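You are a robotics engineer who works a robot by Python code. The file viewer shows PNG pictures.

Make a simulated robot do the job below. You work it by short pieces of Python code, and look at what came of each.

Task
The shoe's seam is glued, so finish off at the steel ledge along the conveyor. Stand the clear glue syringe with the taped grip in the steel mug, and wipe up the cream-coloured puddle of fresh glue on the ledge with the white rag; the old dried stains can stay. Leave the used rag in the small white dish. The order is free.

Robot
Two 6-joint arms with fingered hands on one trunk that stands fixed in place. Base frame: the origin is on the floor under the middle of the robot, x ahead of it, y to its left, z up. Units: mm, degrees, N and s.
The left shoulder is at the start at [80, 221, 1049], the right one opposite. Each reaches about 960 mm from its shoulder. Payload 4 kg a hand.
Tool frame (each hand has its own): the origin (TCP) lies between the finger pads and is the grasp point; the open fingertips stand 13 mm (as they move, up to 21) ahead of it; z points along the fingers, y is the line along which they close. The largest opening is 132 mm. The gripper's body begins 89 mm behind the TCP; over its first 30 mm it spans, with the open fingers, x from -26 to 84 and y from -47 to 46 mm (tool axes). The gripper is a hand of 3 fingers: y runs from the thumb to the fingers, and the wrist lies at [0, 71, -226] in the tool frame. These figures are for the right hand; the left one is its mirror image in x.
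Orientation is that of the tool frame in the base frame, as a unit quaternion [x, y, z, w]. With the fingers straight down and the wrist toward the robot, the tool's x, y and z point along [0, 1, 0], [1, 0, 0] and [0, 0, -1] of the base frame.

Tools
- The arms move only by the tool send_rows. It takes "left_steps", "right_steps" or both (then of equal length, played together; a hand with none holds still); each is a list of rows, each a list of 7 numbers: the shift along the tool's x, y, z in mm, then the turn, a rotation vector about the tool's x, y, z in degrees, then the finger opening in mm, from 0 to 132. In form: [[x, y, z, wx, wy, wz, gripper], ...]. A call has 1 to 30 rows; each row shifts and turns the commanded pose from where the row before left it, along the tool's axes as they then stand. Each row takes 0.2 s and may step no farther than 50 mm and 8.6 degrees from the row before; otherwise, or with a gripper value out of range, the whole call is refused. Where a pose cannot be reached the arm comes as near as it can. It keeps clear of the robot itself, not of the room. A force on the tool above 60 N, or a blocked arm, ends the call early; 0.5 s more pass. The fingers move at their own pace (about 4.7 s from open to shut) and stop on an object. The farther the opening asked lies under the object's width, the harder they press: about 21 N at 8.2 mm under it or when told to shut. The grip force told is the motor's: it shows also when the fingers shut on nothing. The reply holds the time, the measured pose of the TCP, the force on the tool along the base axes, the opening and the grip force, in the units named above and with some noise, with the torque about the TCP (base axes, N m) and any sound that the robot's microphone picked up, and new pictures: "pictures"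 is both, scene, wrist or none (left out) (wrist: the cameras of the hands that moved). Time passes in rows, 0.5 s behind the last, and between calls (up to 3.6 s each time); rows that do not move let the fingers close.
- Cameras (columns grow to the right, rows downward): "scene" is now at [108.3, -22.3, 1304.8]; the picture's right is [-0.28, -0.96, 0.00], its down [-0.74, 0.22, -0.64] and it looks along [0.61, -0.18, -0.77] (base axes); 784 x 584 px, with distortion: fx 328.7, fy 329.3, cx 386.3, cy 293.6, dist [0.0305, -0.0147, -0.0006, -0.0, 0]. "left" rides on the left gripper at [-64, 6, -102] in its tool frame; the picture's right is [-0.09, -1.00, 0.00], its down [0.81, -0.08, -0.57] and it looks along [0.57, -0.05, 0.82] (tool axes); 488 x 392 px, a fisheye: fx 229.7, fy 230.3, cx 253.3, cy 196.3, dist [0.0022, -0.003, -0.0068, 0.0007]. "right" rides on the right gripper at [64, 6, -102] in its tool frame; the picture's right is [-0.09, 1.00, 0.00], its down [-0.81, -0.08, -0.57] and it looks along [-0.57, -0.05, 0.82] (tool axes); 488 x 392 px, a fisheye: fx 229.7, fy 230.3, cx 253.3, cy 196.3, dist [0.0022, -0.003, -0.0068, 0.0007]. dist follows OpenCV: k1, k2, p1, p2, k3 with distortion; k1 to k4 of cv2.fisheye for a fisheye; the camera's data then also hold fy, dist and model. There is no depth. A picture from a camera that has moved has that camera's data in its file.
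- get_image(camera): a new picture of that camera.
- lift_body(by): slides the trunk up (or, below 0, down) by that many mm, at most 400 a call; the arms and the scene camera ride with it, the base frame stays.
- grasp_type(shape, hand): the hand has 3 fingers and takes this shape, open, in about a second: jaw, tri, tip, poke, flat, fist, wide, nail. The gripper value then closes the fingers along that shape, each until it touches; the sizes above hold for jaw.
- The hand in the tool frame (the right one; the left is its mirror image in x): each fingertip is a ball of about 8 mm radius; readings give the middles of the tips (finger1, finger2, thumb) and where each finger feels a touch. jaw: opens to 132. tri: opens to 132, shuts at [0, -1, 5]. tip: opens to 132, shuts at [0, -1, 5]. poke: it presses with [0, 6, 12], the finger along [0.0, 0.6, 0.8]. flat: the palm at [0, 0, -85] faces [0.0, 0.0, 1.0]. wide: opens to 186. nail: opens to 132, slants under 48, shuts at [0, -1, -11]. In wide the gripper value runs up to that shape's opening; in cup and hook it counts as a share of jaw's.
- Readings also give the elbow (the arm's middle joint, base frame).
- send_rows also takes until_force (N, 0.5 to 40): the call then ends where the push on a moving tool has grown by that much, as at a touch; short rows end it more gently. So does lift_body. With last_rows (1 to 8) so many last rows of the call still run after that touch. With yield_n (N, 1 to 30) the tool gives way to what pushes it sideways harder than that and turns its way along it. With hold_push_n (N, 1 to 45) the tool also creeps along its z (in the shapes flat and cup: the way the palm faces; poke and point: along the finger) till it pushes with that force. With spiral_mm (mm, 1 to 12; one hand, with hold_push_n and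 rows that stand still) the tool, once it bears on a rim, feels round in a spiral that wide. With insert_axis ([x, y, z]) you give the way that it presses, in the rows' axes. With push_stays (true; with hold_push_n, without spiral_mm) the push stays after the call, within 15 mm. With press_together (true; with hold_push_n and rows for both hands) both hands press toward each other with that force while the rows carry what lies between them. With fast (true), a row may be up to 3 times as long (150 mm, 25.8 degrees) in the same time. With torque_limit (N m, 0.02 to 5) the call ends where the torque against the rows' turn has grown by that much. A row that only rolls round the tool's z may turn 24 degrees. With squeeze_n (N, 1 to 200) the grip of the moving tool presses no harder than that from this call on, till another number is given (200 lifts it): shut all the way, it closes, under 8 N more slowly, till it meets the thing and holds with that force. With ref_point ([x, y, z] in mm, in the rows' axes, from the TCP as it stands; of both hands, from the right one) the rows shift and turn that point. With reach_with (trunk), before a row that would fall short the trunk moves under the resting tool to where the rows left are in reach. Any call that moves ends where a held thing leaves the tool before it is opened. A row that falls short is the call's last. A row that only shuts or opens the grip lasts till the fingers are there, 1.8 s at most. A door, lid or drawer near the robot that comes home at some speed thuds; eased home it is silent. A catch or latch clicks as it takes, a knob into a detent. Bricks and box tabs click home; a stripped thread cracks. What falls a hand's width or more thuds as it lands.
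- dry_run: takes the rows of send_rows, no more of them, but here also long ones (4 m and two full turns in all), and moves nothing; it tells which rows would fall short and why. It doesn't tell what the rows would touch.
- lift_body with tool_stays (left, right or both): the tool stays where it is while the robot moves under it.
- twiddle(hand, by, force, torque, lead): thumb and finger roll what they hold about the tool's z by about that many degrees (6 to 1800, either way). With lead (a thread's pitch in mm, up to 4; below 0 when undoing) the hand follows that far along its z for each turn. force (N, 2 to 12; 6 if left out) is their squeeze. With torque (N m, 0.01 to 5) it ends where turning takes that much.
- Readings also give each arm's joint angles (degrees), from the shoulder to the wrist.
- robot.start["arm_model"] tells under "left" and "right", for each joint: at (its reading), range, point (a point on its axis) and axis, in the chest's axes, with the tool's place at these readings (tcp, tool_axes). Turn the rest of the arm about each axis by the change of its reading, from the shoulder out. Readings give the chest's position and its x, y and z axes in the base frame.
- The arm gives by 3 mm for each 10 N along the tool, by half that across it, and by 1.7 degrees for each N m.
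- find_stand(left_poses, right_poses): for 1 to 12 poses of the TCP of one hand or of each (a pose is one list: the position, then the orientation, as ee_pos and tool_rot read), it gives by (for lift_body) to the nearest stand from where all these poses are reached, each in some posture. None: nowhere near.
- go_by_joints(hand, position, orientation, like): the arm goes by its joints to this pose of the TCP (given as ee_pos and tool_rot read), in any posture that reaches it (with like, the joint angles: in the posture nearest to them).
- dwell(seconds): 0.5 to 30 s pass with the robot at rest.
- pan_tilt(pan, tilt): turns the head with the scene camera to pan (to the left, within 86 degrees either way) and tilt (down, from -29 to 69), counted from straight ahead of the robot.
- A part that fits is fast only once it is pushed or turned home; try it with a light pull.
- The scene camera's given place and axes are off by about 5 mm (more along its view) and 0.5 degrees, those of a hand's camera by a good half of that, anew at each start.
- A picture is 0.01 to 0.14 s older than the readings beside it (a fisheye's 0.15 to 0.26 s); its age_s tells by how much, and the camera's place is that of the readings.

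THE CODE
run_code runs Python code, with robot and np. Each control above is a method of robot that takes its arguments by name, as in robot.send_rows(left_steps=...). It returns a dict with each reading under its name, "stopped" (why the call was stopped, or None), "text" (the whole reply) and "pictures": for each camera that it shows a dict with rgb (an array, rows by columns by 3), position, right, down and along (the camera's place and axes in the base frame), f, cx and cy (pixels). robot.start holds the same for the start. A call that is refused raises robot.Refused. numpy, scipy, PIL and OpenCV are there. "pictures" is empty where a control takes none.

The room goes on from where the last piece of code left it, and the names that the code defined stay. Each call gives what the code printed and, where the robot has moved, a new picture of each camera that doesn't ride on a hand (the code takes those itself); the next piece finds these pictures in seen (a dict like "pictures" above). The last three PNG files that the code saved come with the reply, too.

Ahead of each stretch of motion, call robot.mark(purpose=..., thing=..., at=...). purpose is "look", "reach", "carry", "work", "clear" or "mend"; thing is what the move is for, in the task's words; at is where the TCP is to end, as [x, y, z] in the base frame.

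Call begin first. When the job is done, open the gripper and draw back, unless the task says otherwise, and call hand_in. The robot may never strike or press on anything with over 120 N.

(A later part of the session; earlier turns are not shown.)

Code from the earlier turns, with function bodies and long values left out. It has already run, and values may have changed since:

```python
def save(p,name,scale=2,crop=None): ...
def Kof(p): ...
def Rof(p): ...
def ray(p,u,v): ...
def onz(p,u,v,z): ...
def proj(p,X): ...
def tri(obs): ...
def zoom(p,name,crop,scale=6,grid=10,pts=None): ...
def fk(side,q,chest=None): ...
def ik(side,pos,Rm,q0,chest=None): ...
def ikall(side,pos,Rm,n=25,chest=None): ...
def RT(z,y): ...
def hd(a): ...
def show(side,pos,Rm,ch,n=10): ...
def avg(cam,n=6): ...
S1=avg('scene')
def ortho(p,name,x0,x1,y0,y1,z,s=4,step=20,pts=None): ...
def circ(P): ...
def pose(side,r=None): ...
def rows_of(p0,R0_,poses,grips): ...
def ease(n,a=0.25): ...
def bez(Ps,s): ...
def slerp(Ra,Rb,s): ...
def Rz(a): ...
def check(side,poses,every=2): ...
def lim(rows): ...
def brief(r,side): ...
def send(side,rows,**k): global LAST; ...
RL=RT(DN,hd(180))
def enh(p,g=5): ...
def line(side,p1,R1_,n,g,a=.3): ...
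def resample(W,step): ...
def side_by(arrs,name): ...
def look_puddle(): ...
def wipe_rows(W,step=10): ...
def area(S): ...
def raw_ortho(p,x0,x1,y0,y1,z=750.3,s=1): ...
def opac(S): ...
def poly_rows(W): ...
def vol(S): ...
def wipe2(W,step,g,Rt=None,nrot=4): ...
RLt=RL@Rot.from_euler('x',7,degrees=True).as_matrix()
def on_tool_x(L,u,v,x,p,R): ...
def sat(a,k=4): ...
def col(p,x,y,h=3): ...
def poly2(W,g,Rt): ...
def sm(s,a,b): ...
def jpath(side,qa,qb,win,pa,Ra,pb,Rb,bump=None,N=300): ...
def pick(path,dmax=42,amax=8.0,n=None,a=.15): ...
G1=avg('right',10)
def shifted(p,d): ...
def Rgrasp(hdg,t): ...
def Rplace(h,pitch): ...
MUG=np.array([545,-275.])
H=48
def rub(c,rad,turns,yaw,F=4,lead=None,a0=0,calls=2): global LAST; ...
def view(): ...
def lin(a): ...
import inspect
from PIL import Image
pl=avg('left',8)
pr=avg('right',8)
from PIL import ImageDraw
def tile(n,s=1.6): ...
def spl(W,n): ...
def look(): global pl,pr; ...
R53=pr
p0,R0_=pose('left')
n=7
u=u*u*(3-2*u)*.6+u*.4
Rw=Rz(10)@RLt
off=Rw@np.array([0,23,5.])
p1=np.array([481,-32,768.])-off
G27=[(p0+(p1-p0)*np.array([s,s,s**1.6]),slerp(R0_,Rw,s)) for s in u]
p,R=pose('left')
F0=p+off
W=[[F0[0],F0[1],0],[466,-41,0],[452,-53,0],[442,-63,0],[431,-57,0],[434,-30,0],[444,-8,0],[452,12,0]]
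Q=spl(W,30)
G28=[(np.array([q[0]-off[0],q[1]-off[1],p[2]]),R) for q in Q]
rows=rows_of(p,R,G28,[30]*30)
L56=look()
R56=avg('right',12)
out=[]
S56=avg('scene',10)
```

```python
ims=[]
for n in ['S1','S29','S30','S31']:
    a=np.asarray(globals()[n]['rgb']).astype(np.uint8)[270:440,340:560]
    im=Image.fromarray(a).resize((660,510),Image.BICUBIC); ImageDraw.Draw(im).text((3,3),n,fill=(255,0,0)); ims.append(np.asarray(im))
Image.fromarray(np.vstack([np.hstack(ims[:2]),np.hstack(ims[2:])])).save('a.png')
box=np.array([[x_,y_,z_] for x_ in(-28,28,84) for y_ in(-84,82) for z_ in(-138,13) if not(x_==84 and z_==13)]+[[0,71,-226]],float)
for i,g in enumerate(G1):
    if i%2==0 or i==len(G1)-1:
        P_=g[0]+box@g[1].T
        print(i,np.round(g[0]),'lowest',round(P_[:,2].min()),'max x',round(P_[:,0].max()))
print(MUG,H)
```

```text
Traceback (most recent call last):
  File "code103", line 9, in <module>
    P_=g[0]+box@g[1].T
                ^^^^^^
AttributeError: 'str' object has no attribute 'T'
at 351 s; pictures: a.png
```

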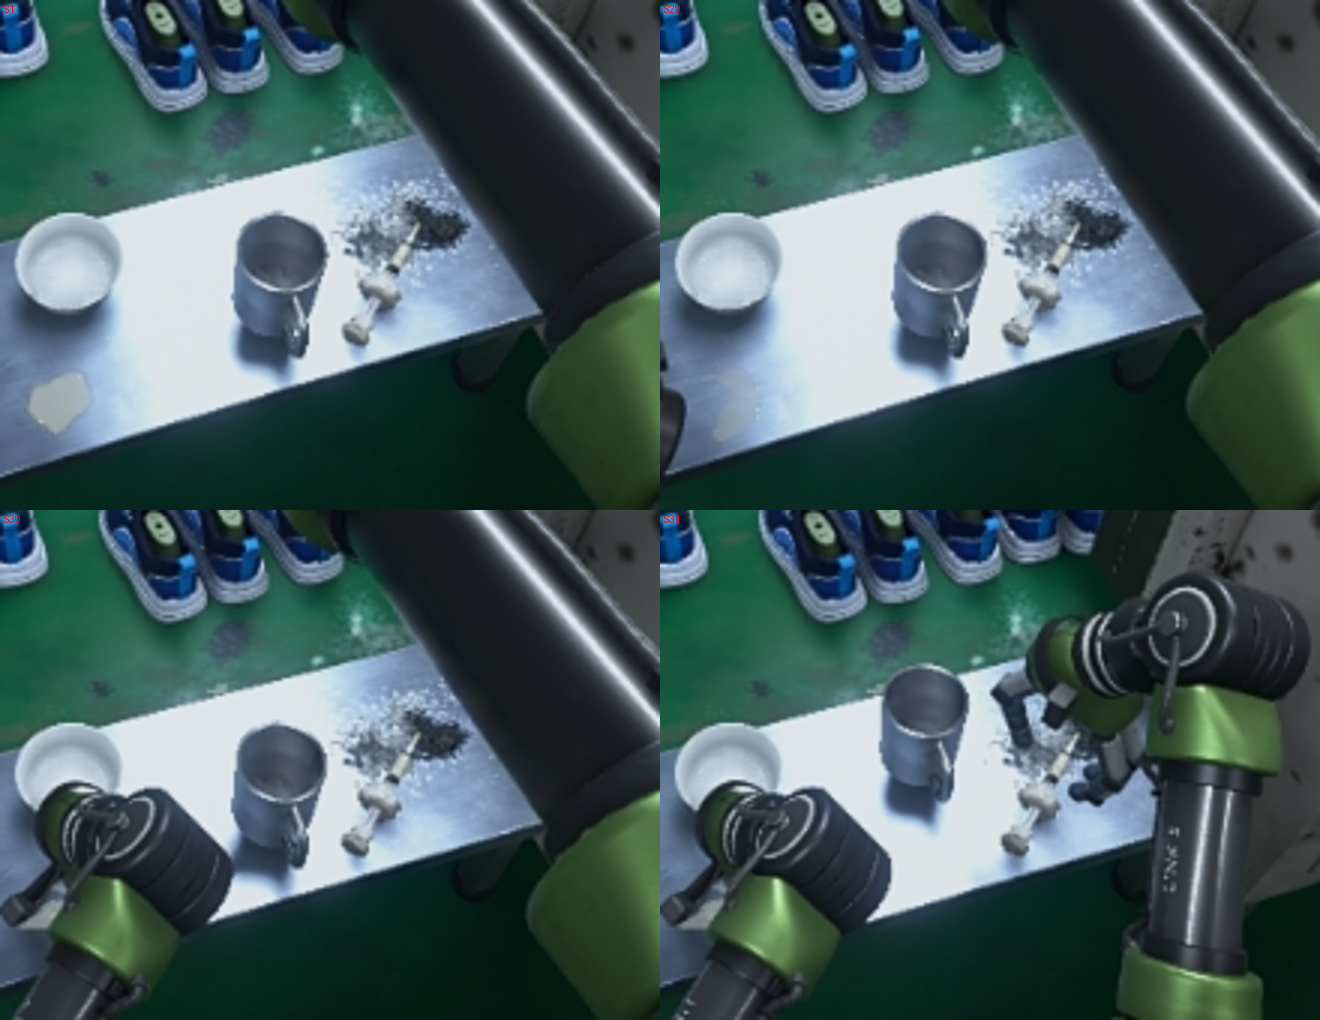

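```python
robot.mark(purpose='reach',thing='the used white rag',at=[452,13,763])
p0,R0_=pose('left')
Rk=Rz(5)@RL
W=[[*p0,0],[p0[0]-0.5,p0[1],776,0.05],[468,13,781,0.4],[457,13,779,0.85],[452,13,770,1]]
Q=spl(W,9)
G29=[(q[:3],slerp(R0_,Rk,float(np.clip(q[3],0,1)))) for q in Q]
rows=rows_of(p0,R0_,G29,[30,30,30]+[40]*6)
send('left',rows)
L57=look()
ortho(L57,'a.png',410,520,-70,90,754,6,20)
```

```text
stopped None clock 352.9 chest [1.4, -0.3, 1347.3]
  left_ee_pos: [452.4, 15.6, 769.5]
  left_tool_rot: [0.736, -0.677, 0.001, -0.002]
  left_ft_force: [-0.3, -0.1, 0.3]
  left_ft_torque: [-0.02, -0.01, 0.03]
  left_grip_width: 38.3
  left_grip_force: 0.0
  left_shape: jaw
  left_fingertips: [[-11.4, 27.8, 6.1], [11.7, 28.3, 6.0], [0.3, -29.4, 4.1]]
  left_joint angles: [-35.0, -2.2, 0.0, 102.3, -26.3, -69.2, -137.6]
  left_elbow: [97.9, 207.2, 971.5]
  left joints allow a turn about the tool's z of: [20.0, -80.0]
at 353 s; pictures: scene, b.png, a.png
```

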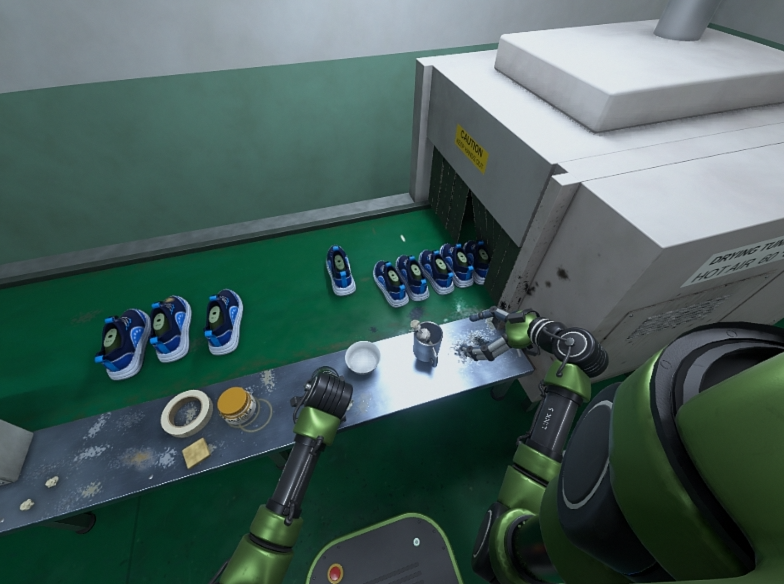

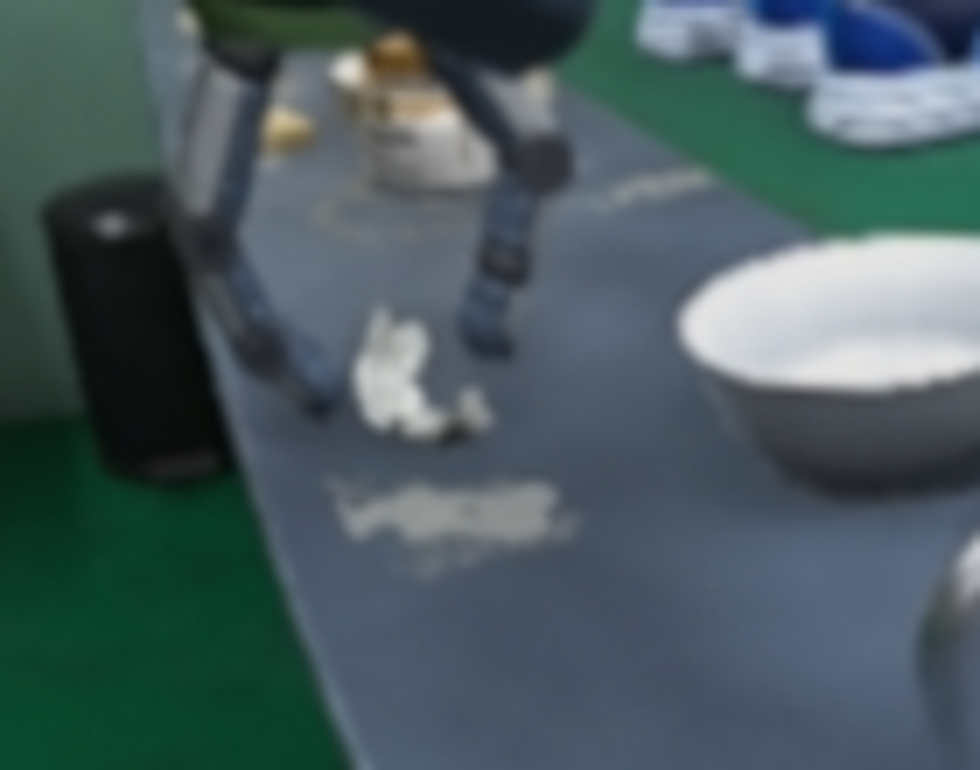

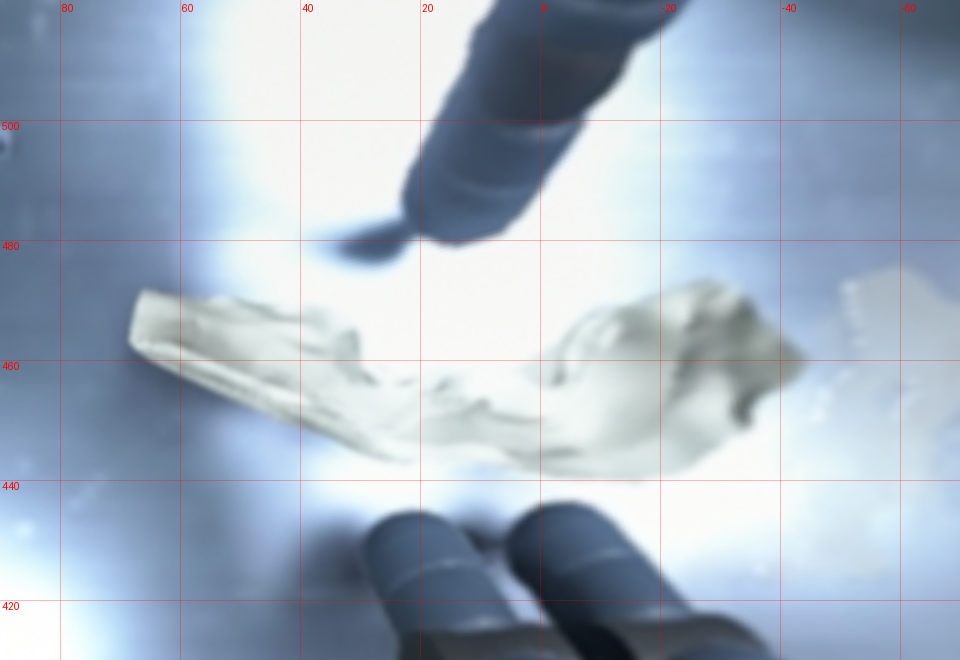

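```python
p,R=pose('left')
rows=rows_of(p,R,[(p+np.array([-0.5,-0.8,-1.7])*k,R) for k in range(1,4)],[40]*3)+[[0,0,0,0,0,0,40]]*1+[[0,0,0,0,0,0,0]]*4
send('left',rows,hold_push_n=3,squeeze_n=10)
L58=look()
```

```text
stopped None clock 356.7 chest [1.1, -0.3, 1347.3]
  left_ee_pos: [450.3, 13.6, 765.7]
  left_tool_rot: [0.736, -0.677, 0.002, -0.002]
  left_ft_force: [1.3, 0.1, 3.4]
  left_mean force: [0.42, 0.33, 3.75]
  left_ft_torque: [0.0, -0.05, -0.02]
  left_grip_width: 0.1
  left_grip_force: 10.0
  left_shape: jaw
  left_fingertips: [[-11.8, 2.2, 6.2], [12.3, 4.3, 6.4], [-0.2, -4.5, 5.0]]
  left_joint angles: [-35.6, -2.3, 0.0, 101.8, -26.7, -68.8, -136.8]
  left_elbow: [99.2, 206.6, 972.0]
  left joints allow a turn about the tool's z of: [20.0, -80.0]
at 357 s; pictures: scene, a.png, b.png
```

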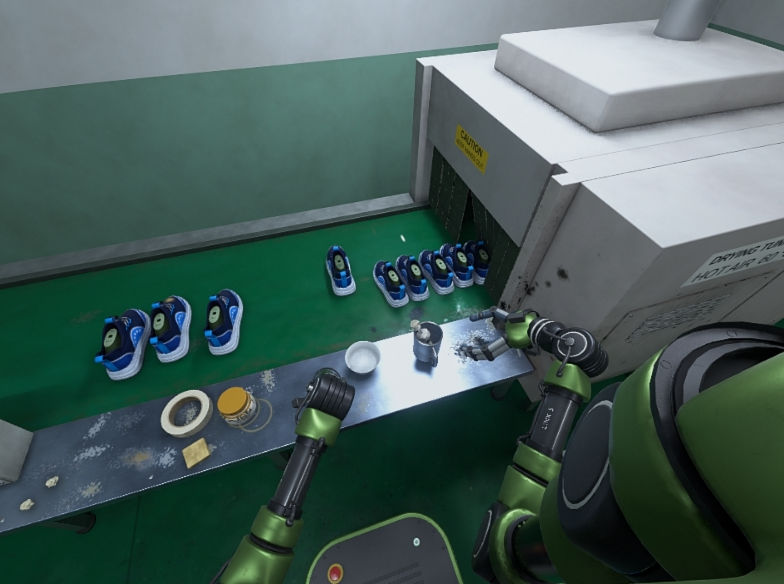

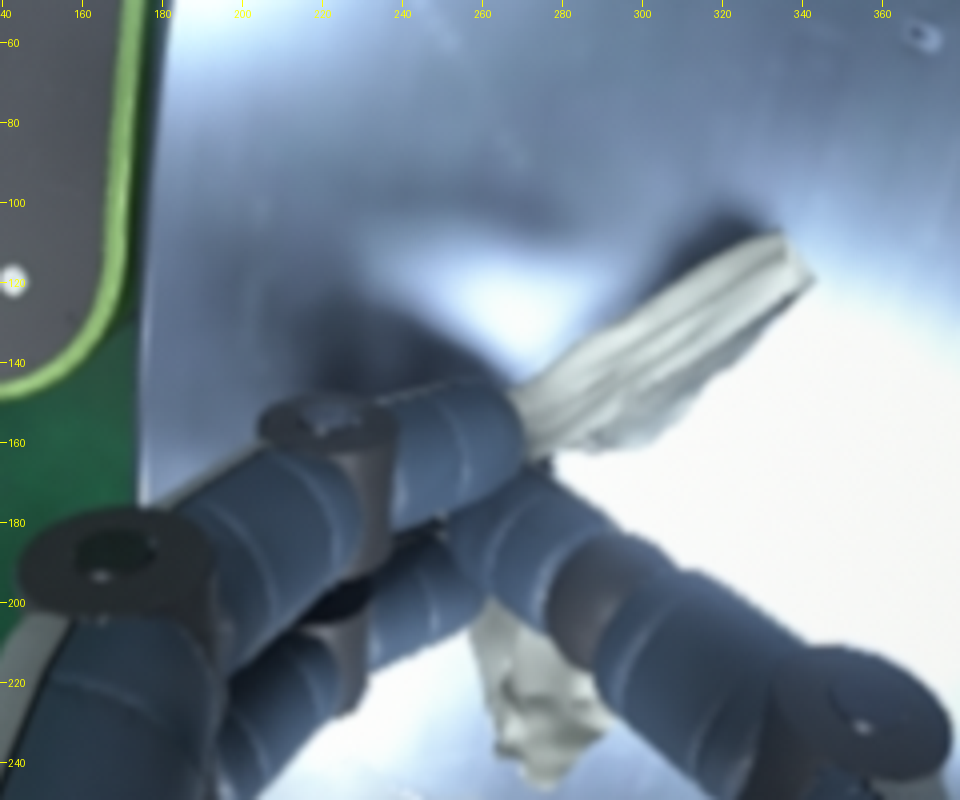

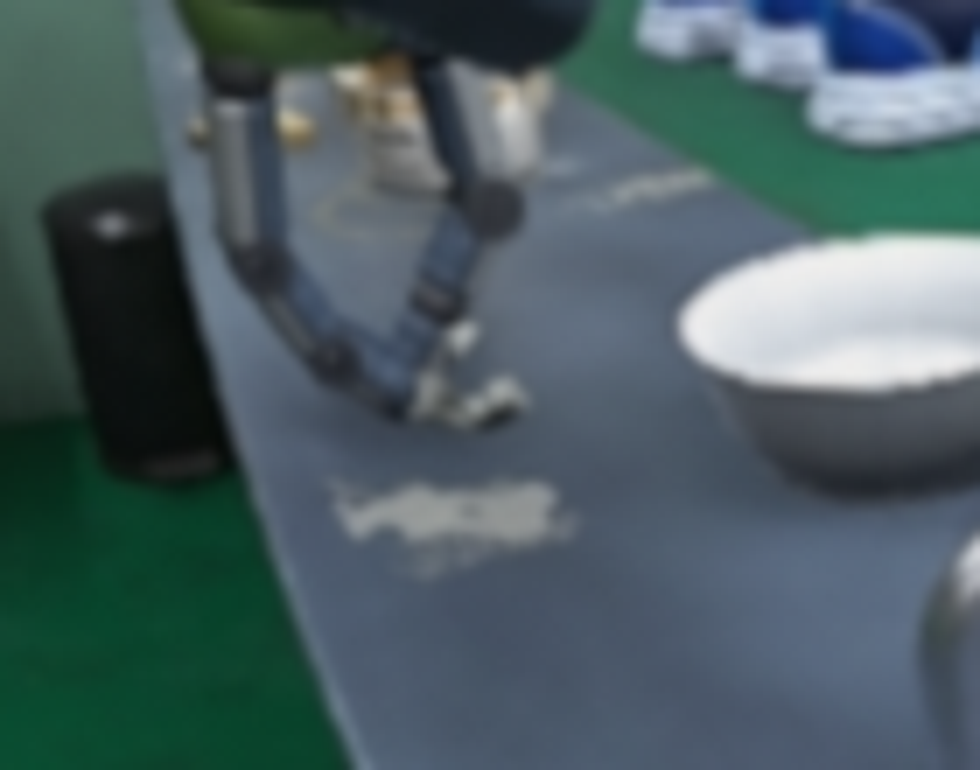

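```python
robot.mark(purpose='carry',thing='the used rag to the small white dish',at=[550,-86,782])
p0,R0_=pose('left')
W=[list(p0),[451,13,795],[462,3,835],[495,-30,858],[535,-70,856],[549,-86,840]]
Q=spl(W,18)
G30=[(q[:3],Rk) for q in Q]
rows=rows_of(p0,R0_,G30,[0]*len(G30))
send('left',rows)
def look2():
    global pl,pr
    pl=avg('left',5); pr=avg('right',5)
    zoom(pl,'a.png',(150,50,390,270),4,20)
    a=np.asarray(pr['rgb']).astype(np.uint8)
    Image.fromarray(a[65:165,235:355][::-1,::-1]).resize((120*8,100*8),Image.BICUBIC).save('b.png')
    return pl
L59=look2()
```

```text
stopped None clock 360.8 chest [2.1, -1.9, 1347.3]
  left_ee_pos: [549.0, -86.7, 838.3]
  left_tool_rot: [0.736, -0.677, -0.001, 0.003]
  left_ft_force: [0.9, -0.1, -1.3]
  left_ft_torque: [-0.01, -0.01, 0.03]
  left_grip_width: 0.1
  left_grip_force: 9.8
  left_shape: jaw
  left_fingertips: [[-12.2, 1.8, 5.4], [12.3, 4.3, 6.4], [-0.2, -4.5, 5.0]]
  left_joint angles: [-38.0, 20.2, 0.0, 85.5, -26.6, -75.7, -137.4]
  left_elbow: [211.5, 119.2, 1008.0]
  left joints allow a turn about the tool's z of: [30.0, -70.0]
at 361 s; pictures: scene, a.png, b.png
```

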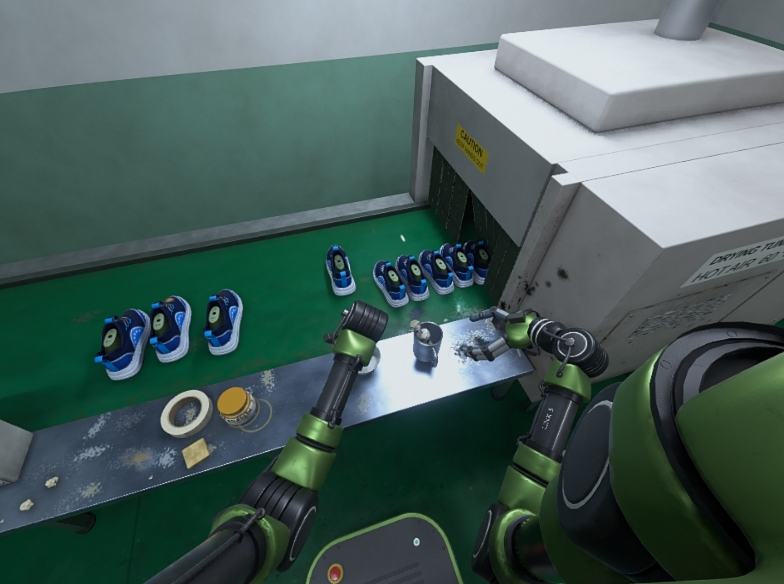

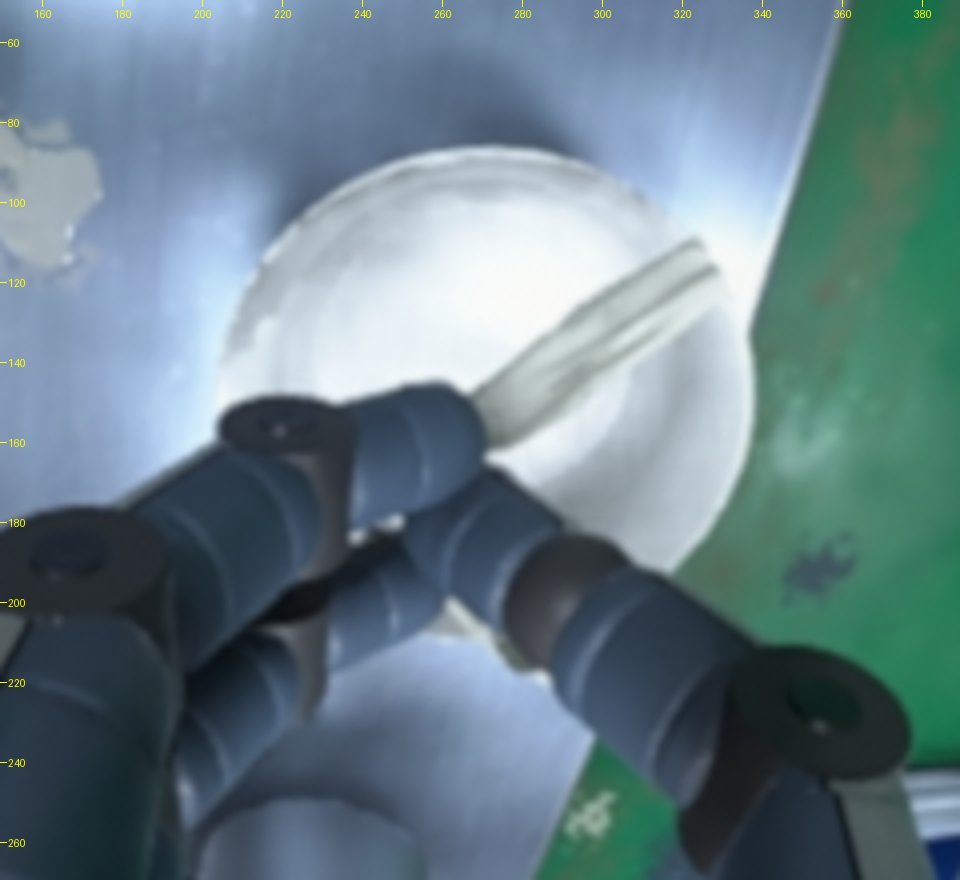

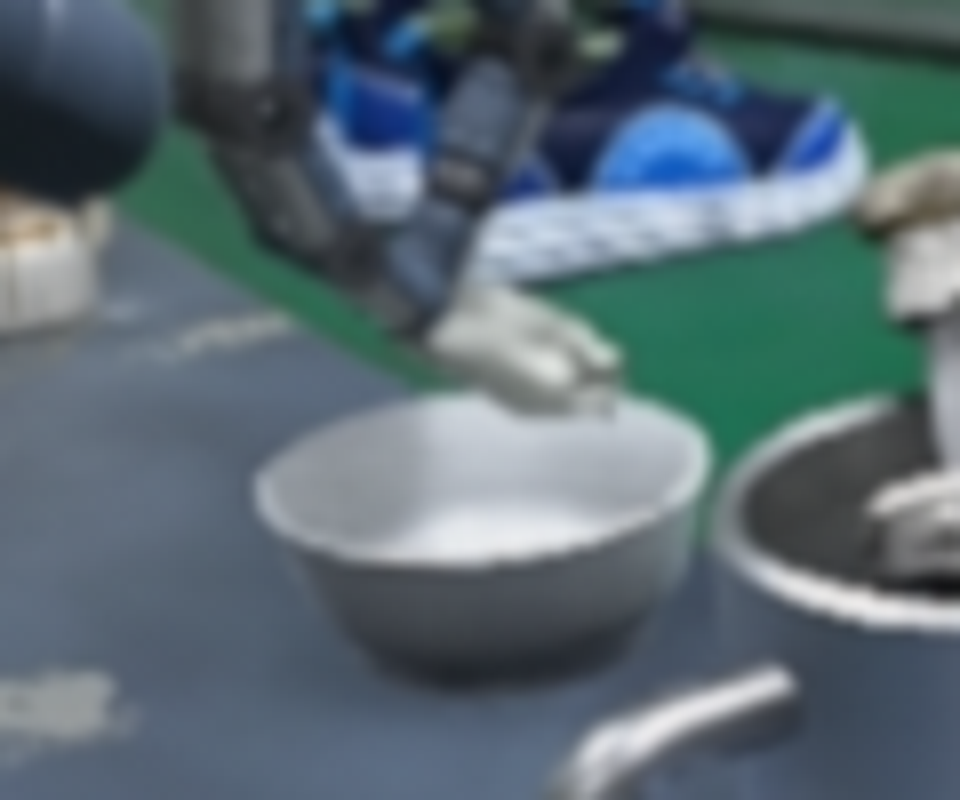

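```python
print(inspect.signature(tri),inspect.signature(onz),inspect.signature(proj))
R59=pr
for nm,px in (('tail',(326,115)),('head',(283,217))):
    for z in (800,810,820,830):
        q=onz(L59,px[0],px[1],z) if len(inspect.signature(onz).parameters)==4 else onz(L59,px,z)
        uv=np.ravel(proj(R59,q)); print(nm,np.round(q),'r',round(np.hypot(q[0]-564,q[1]+86)),'len',round(np.linalg.norm(q-[549,-87,831])),'zoom px',np.round([(354.5-uv[0])*8,(164.5-uv[1])*8]))
```

```text
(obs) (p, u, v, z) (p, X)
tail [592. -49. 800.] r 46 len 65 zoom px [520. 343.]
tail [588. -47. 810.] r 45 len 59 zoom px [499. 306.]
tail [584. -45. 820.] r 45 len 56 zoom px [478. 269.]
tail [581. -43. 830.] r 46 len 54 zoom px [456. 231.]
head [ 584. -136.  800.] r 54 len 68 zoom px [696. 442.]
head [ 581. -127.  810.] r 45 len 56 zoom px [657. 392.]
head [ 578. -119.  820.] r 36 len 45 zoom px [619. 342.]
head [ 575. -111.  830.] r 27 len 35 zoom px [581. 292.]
at 361 s; pictures: none, as the robot has not moved
```

```python
robot.mark(purpose='carry',thing='the used rag to the small white dish',at=[557,-86,774])
p0,R0_=pose('left')
W=[list(p0),[545,-87,816],[547,-87,798],[557,-86,774]]
Q=spl(W,13)
G31=[(q[:3],Rk) for q in Q]
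send('left',rows_of(p0,R0_,G31,[0]*len(G31)),until_force=3)
L60=look2()
```

```text
stopped None clock 364.1 chest [2.2, -1.8, 1347.3]
  left_ee_pos: [558.9, -85.6, 773.6]
  left_tool_rot: [0.739, -0.674, -0.002, -0.002]
  left_ft_force: [-0.4, -1.3, -0.5]
  left_ft_torque: [-0.02, -0.01, -0.01]
  left_grip_width: 0.1
  left_grip_force: 10.3
  left_shape: jaw
  left_fingertips: [[-12.2, 1.8, 5.4], [12.3, 4.3, 6.4], [-0.2, -4.5, 5.0]]
  left_joint angles: [-37.7, 20.8, 0.0, 73.9, -28.9, -66.1, -132.0]
  left_elbow: [212.2, 117.8, 1010.0]
  left joints allow a turn about the tool's z of: [30.0, -120.0]
at 364 s; pictures: scene, a.png, b.png
```

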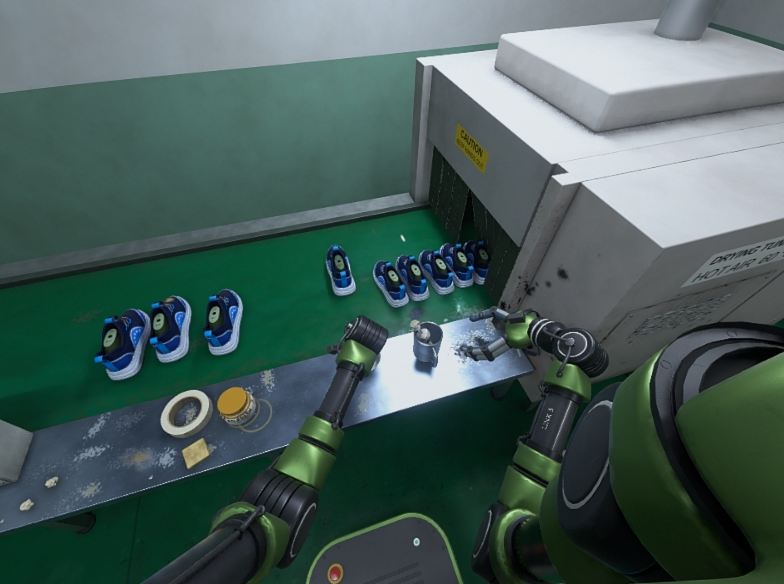

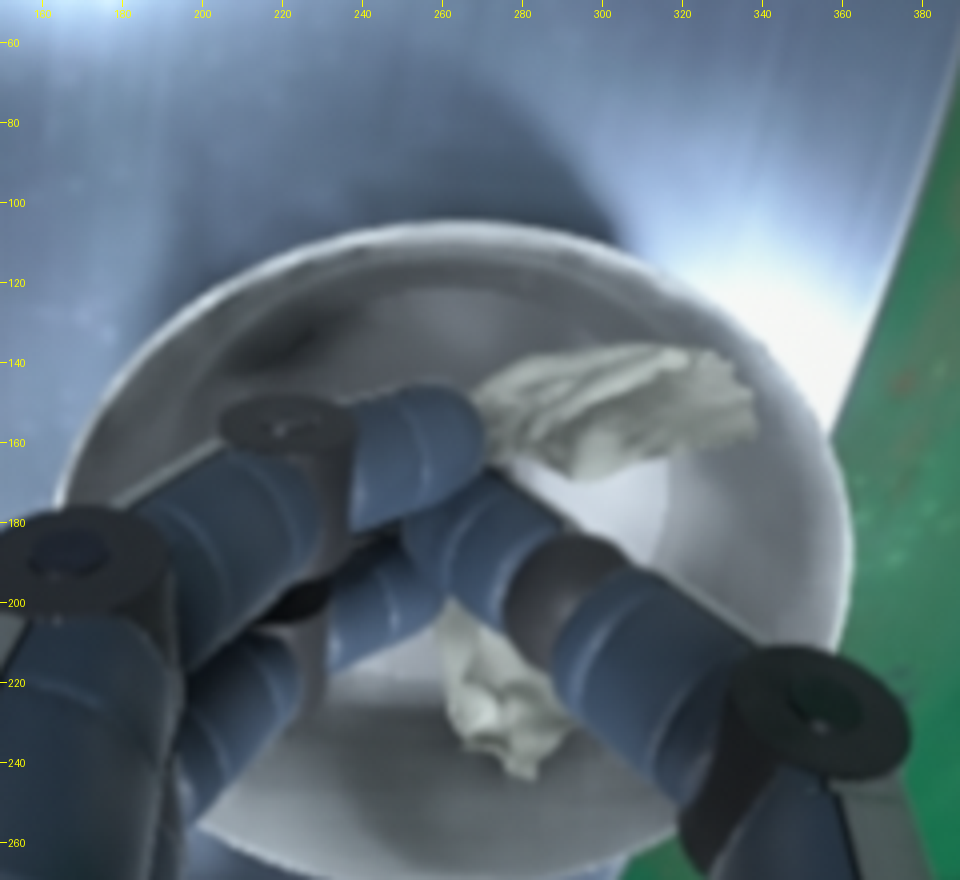

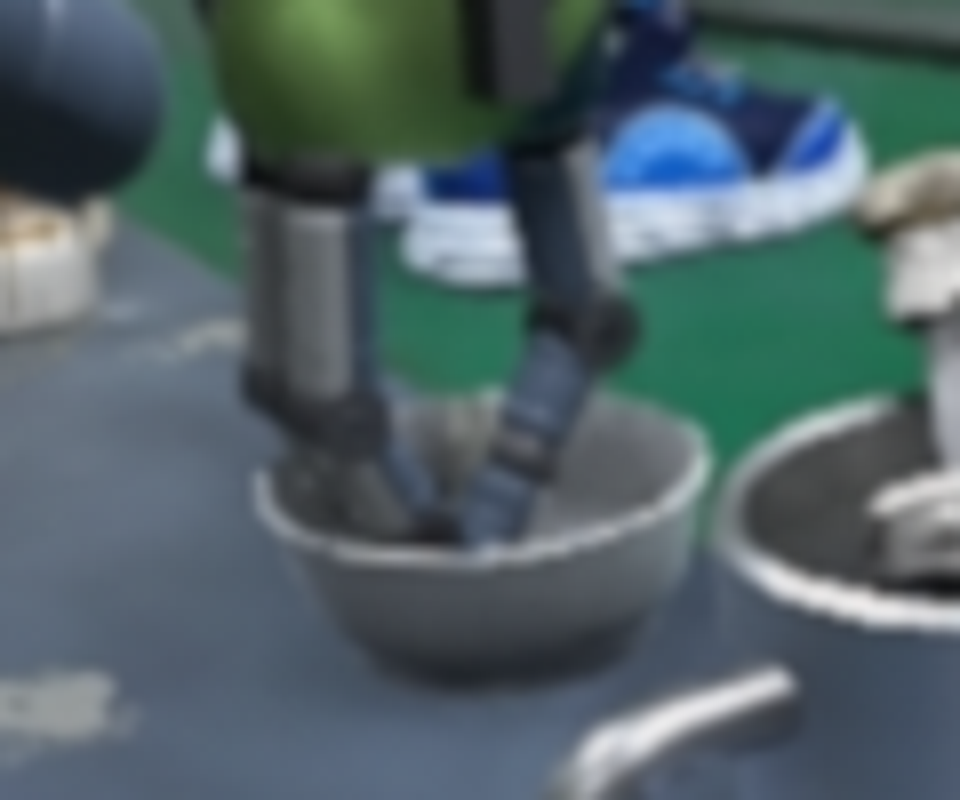

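```python
robot.mark(purpose='clear',thing='the used rag in the small white dish',at=[500,20,900])
p0,R0_=pose('left')
rows=[[0,0,0,0,0,0,18]]
W=[list(p0),[p0[0]+1,p0[1],795],[p0[0],p0[1],825]]
Q=spl(W,9)
rows+=rows_of(p0,R0_,[(q[:3],R0_) for q in Q],[18,22,26,30,36,42,48,50,50])
send('left',rows)
L61=look2()
```

```text
stopped None clock 367.3 chest [2.0, -1.8, 1347.3]
  left_ee_pos: [558.7, -85.4, 824.8]
  left_tool_rot: [0.739, -0.674, -0.002, -0.002]
  left_ft_force: [-0.1, -0.2, 0.0]
  left_ft_torque: [0.02, 0.01, 0.03]
  left_grip_width: 48.4
  left_grip_force: 0.0
  left_shape: jaw
  left_fingertips: [[-12.3, 33.3, 5.1], [11.9, 33.0, 5.1], [-0.2, -34.2, 6.3]]
  left_joint angles: [-37.6, 21.1, 0.0, 81.9, -27.4, -73.4, -136.2]
  left_elbow: [214.1, 117.5, 1013.4]
  left joints allow a turn about the tool's z of: [30.0, -80.0]
at 367 s; pictures: scene, a.png, b.png
```

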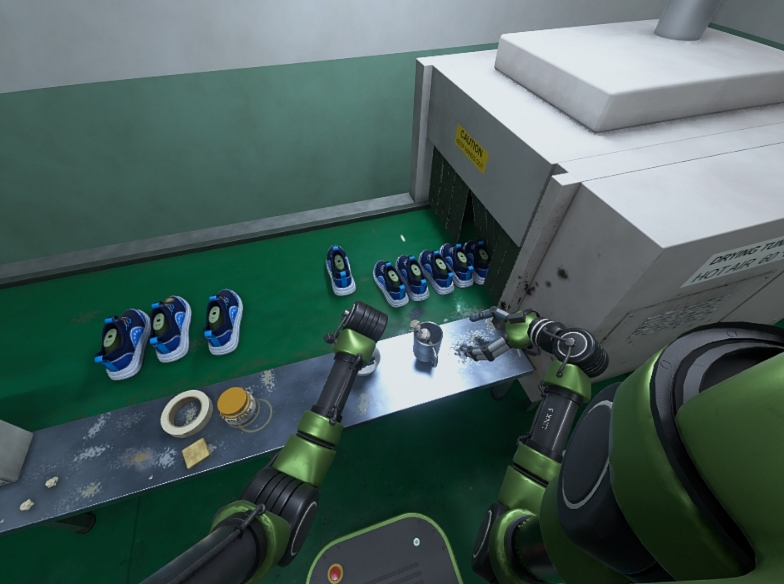

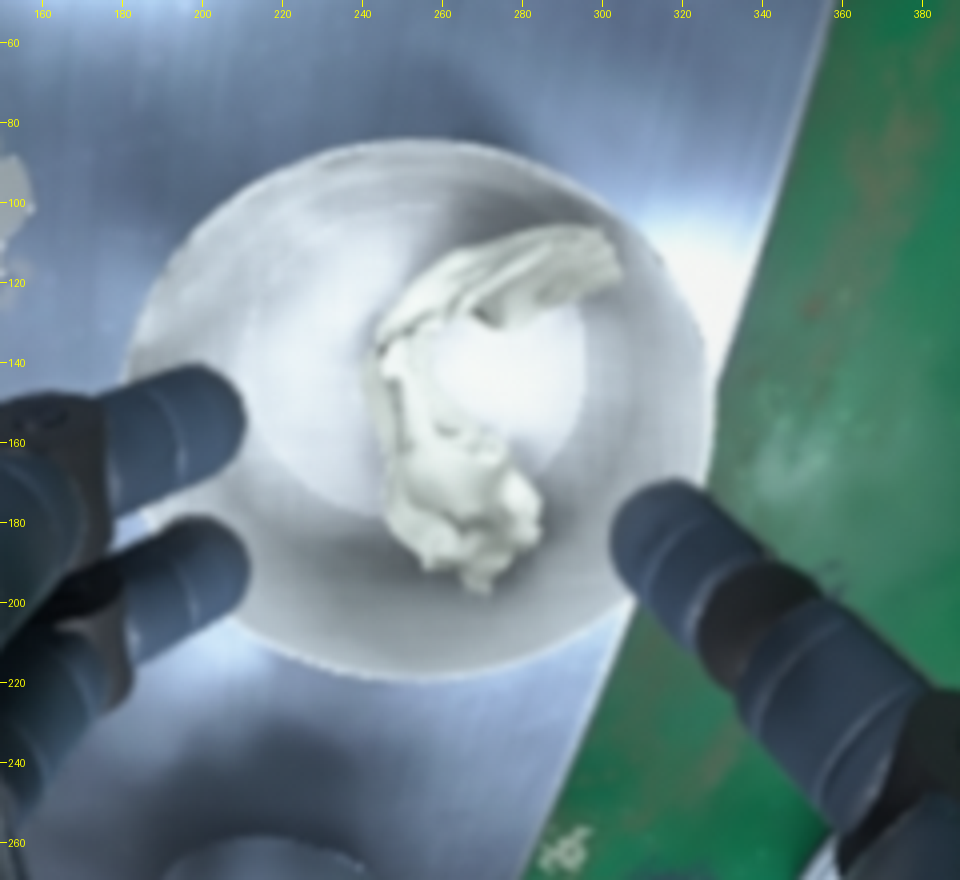

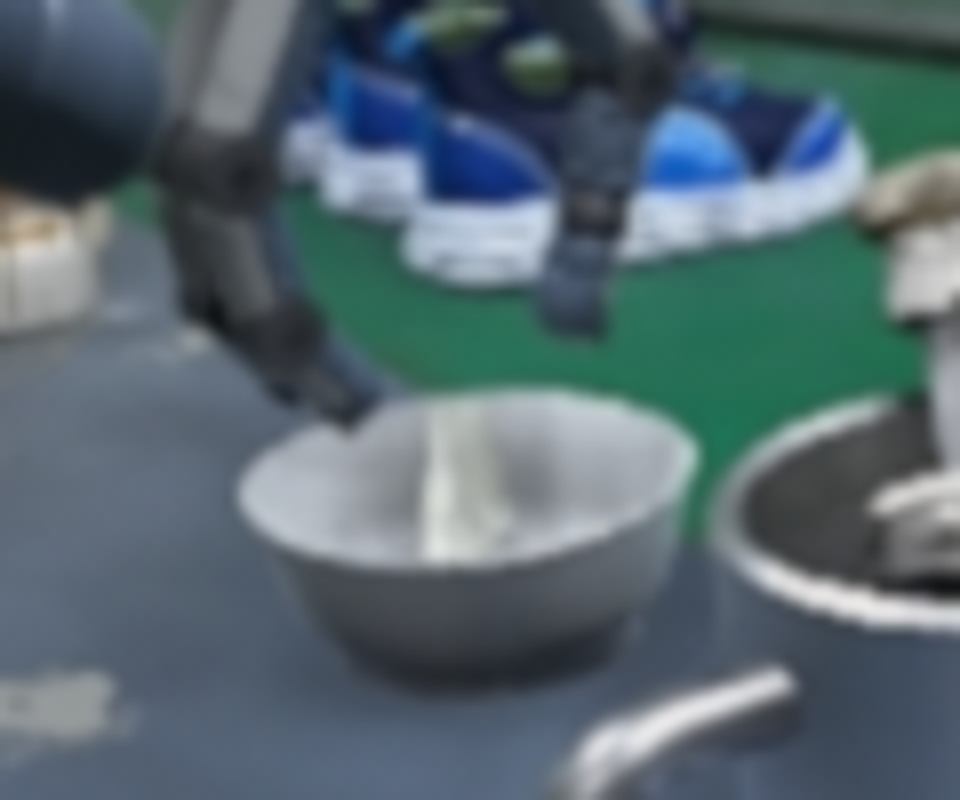

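```python
robot.mark(purpose='clear',thing='the used rag in the small white dish',at=[480,30,910])
p0,R0_=pose('left')
W=[list(p0),[548,-70,860],[515,-22,895],[480,30,910]]
Q=spl(W,11)
send('left',rows_of(p0,R0_,[(q[:3],R0_) for q in Q],[80]*len(Q)))
S62=avg('scene',8); L62=avg('left',6); R62=avg('right',6)
a=np.asarray(S62['rgb']).astype(np.uint8)[220:540,0:560]; b=np.asarray(S1['rgb']).astype(np.uint8)[220:540,0:560]
Image.fromarray(np.vstack([b,a])).resize((1120,1280),Image.BICUBIC).save('a.png')
Image.fromarray(np.asarray(L62['rgb']).astype(np.uint8)).resize((976,784),Image.BICUBIC).save('b.png')
Image.fromarray(np.asarray(R62['rgb']).astype(np.uint8)[0:180,170:400][::-1,::-1]).resize((1150,900),Image.BICUBIC).save('c.png')
```

```text
stopped None clock 370.1 chest [2.8, -0.4, 1348.6]
  left_ee_pos: [479.2, 30.8, 909.3]
  left_tool_rot: [0.739, -0.674, -0.001, -0.002]
  left_ft_force: [0.1, 0.6, -0.1]
  left_ft_torque: [-0.01, -0.02, -0.01]
  left_grip_width: 81.2
  left_grip_force: 0.0
  left_shape: jaw
  left_fingertips: [[-12.3, 47.8, 5.6], [12.0, 47.9, 6.4], [-0.2, -47.9, 3.9]]
  left_joint angles: [-31.1, 5.9, 0.0, 117.6, -22.6, -89.4, -150.4]
  left_elbow: [146.0, 181.7, 978.0]
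  left joints allow a turn about the tool's z of: [20.0, -50.0]
at 370 s; pictures: scene, a.png, b.png, c.png
```

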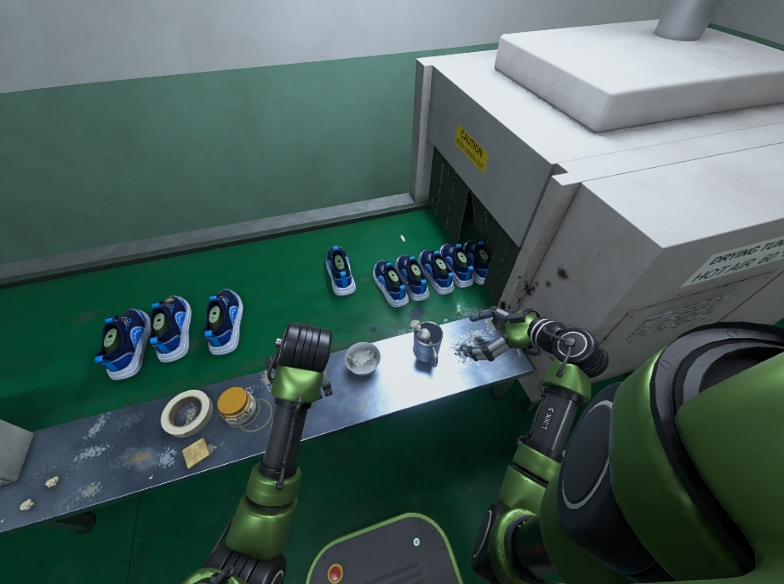

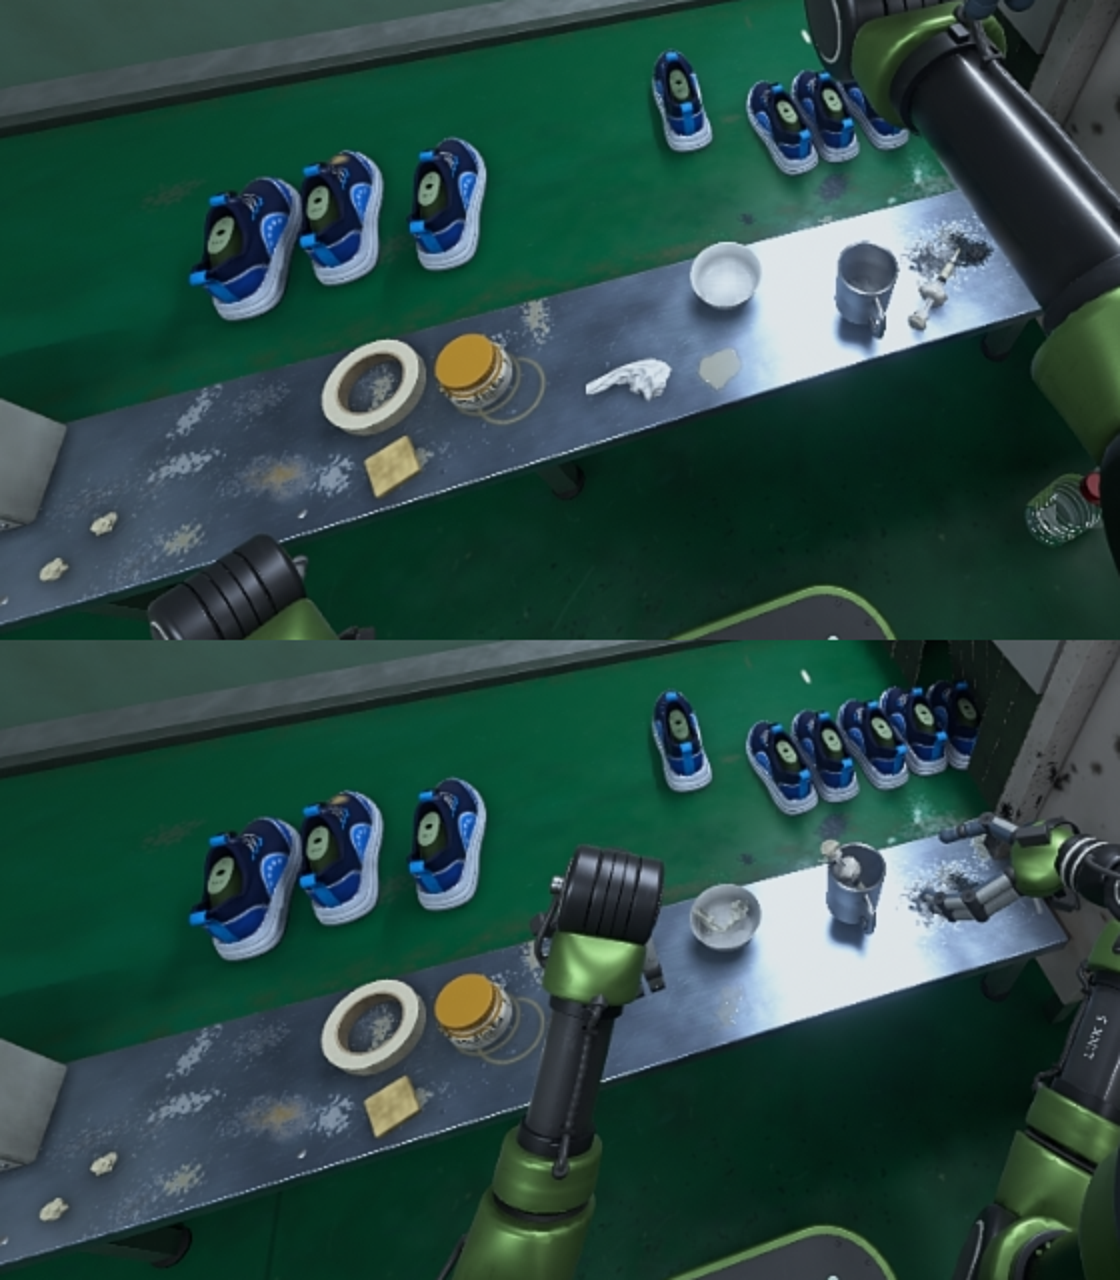

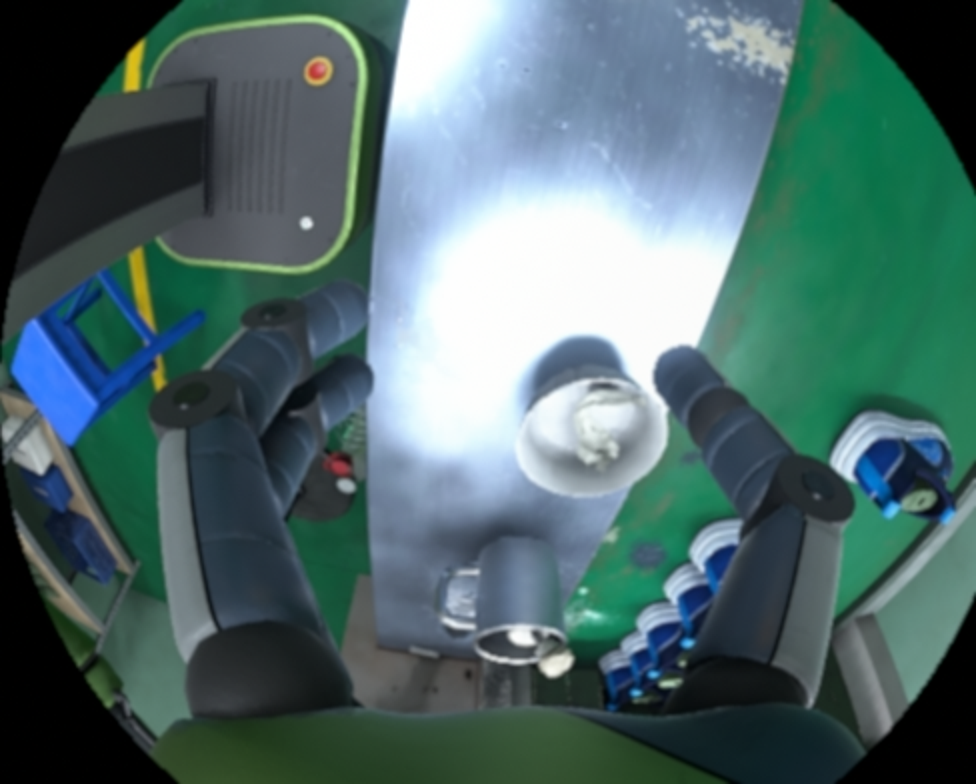

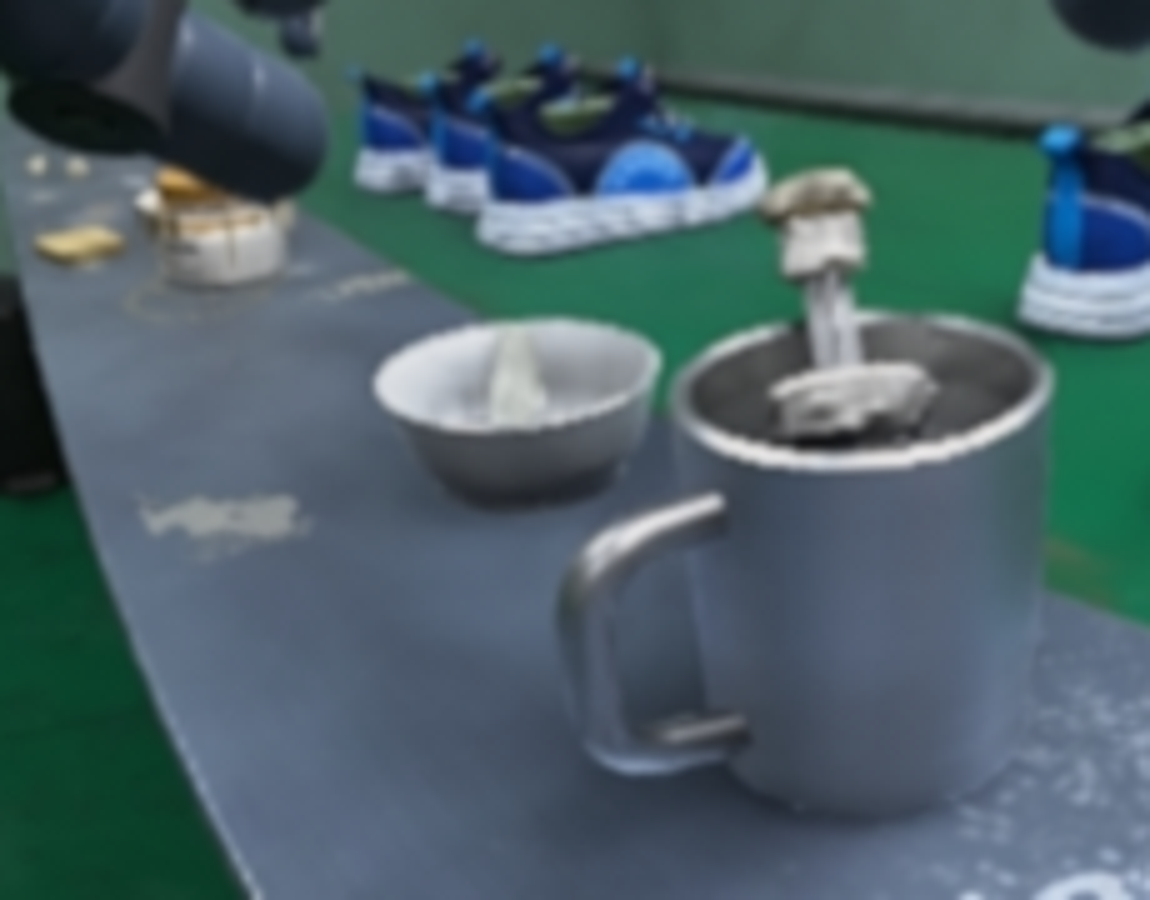

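Request:
hand_in()

```text
Handed in.
```

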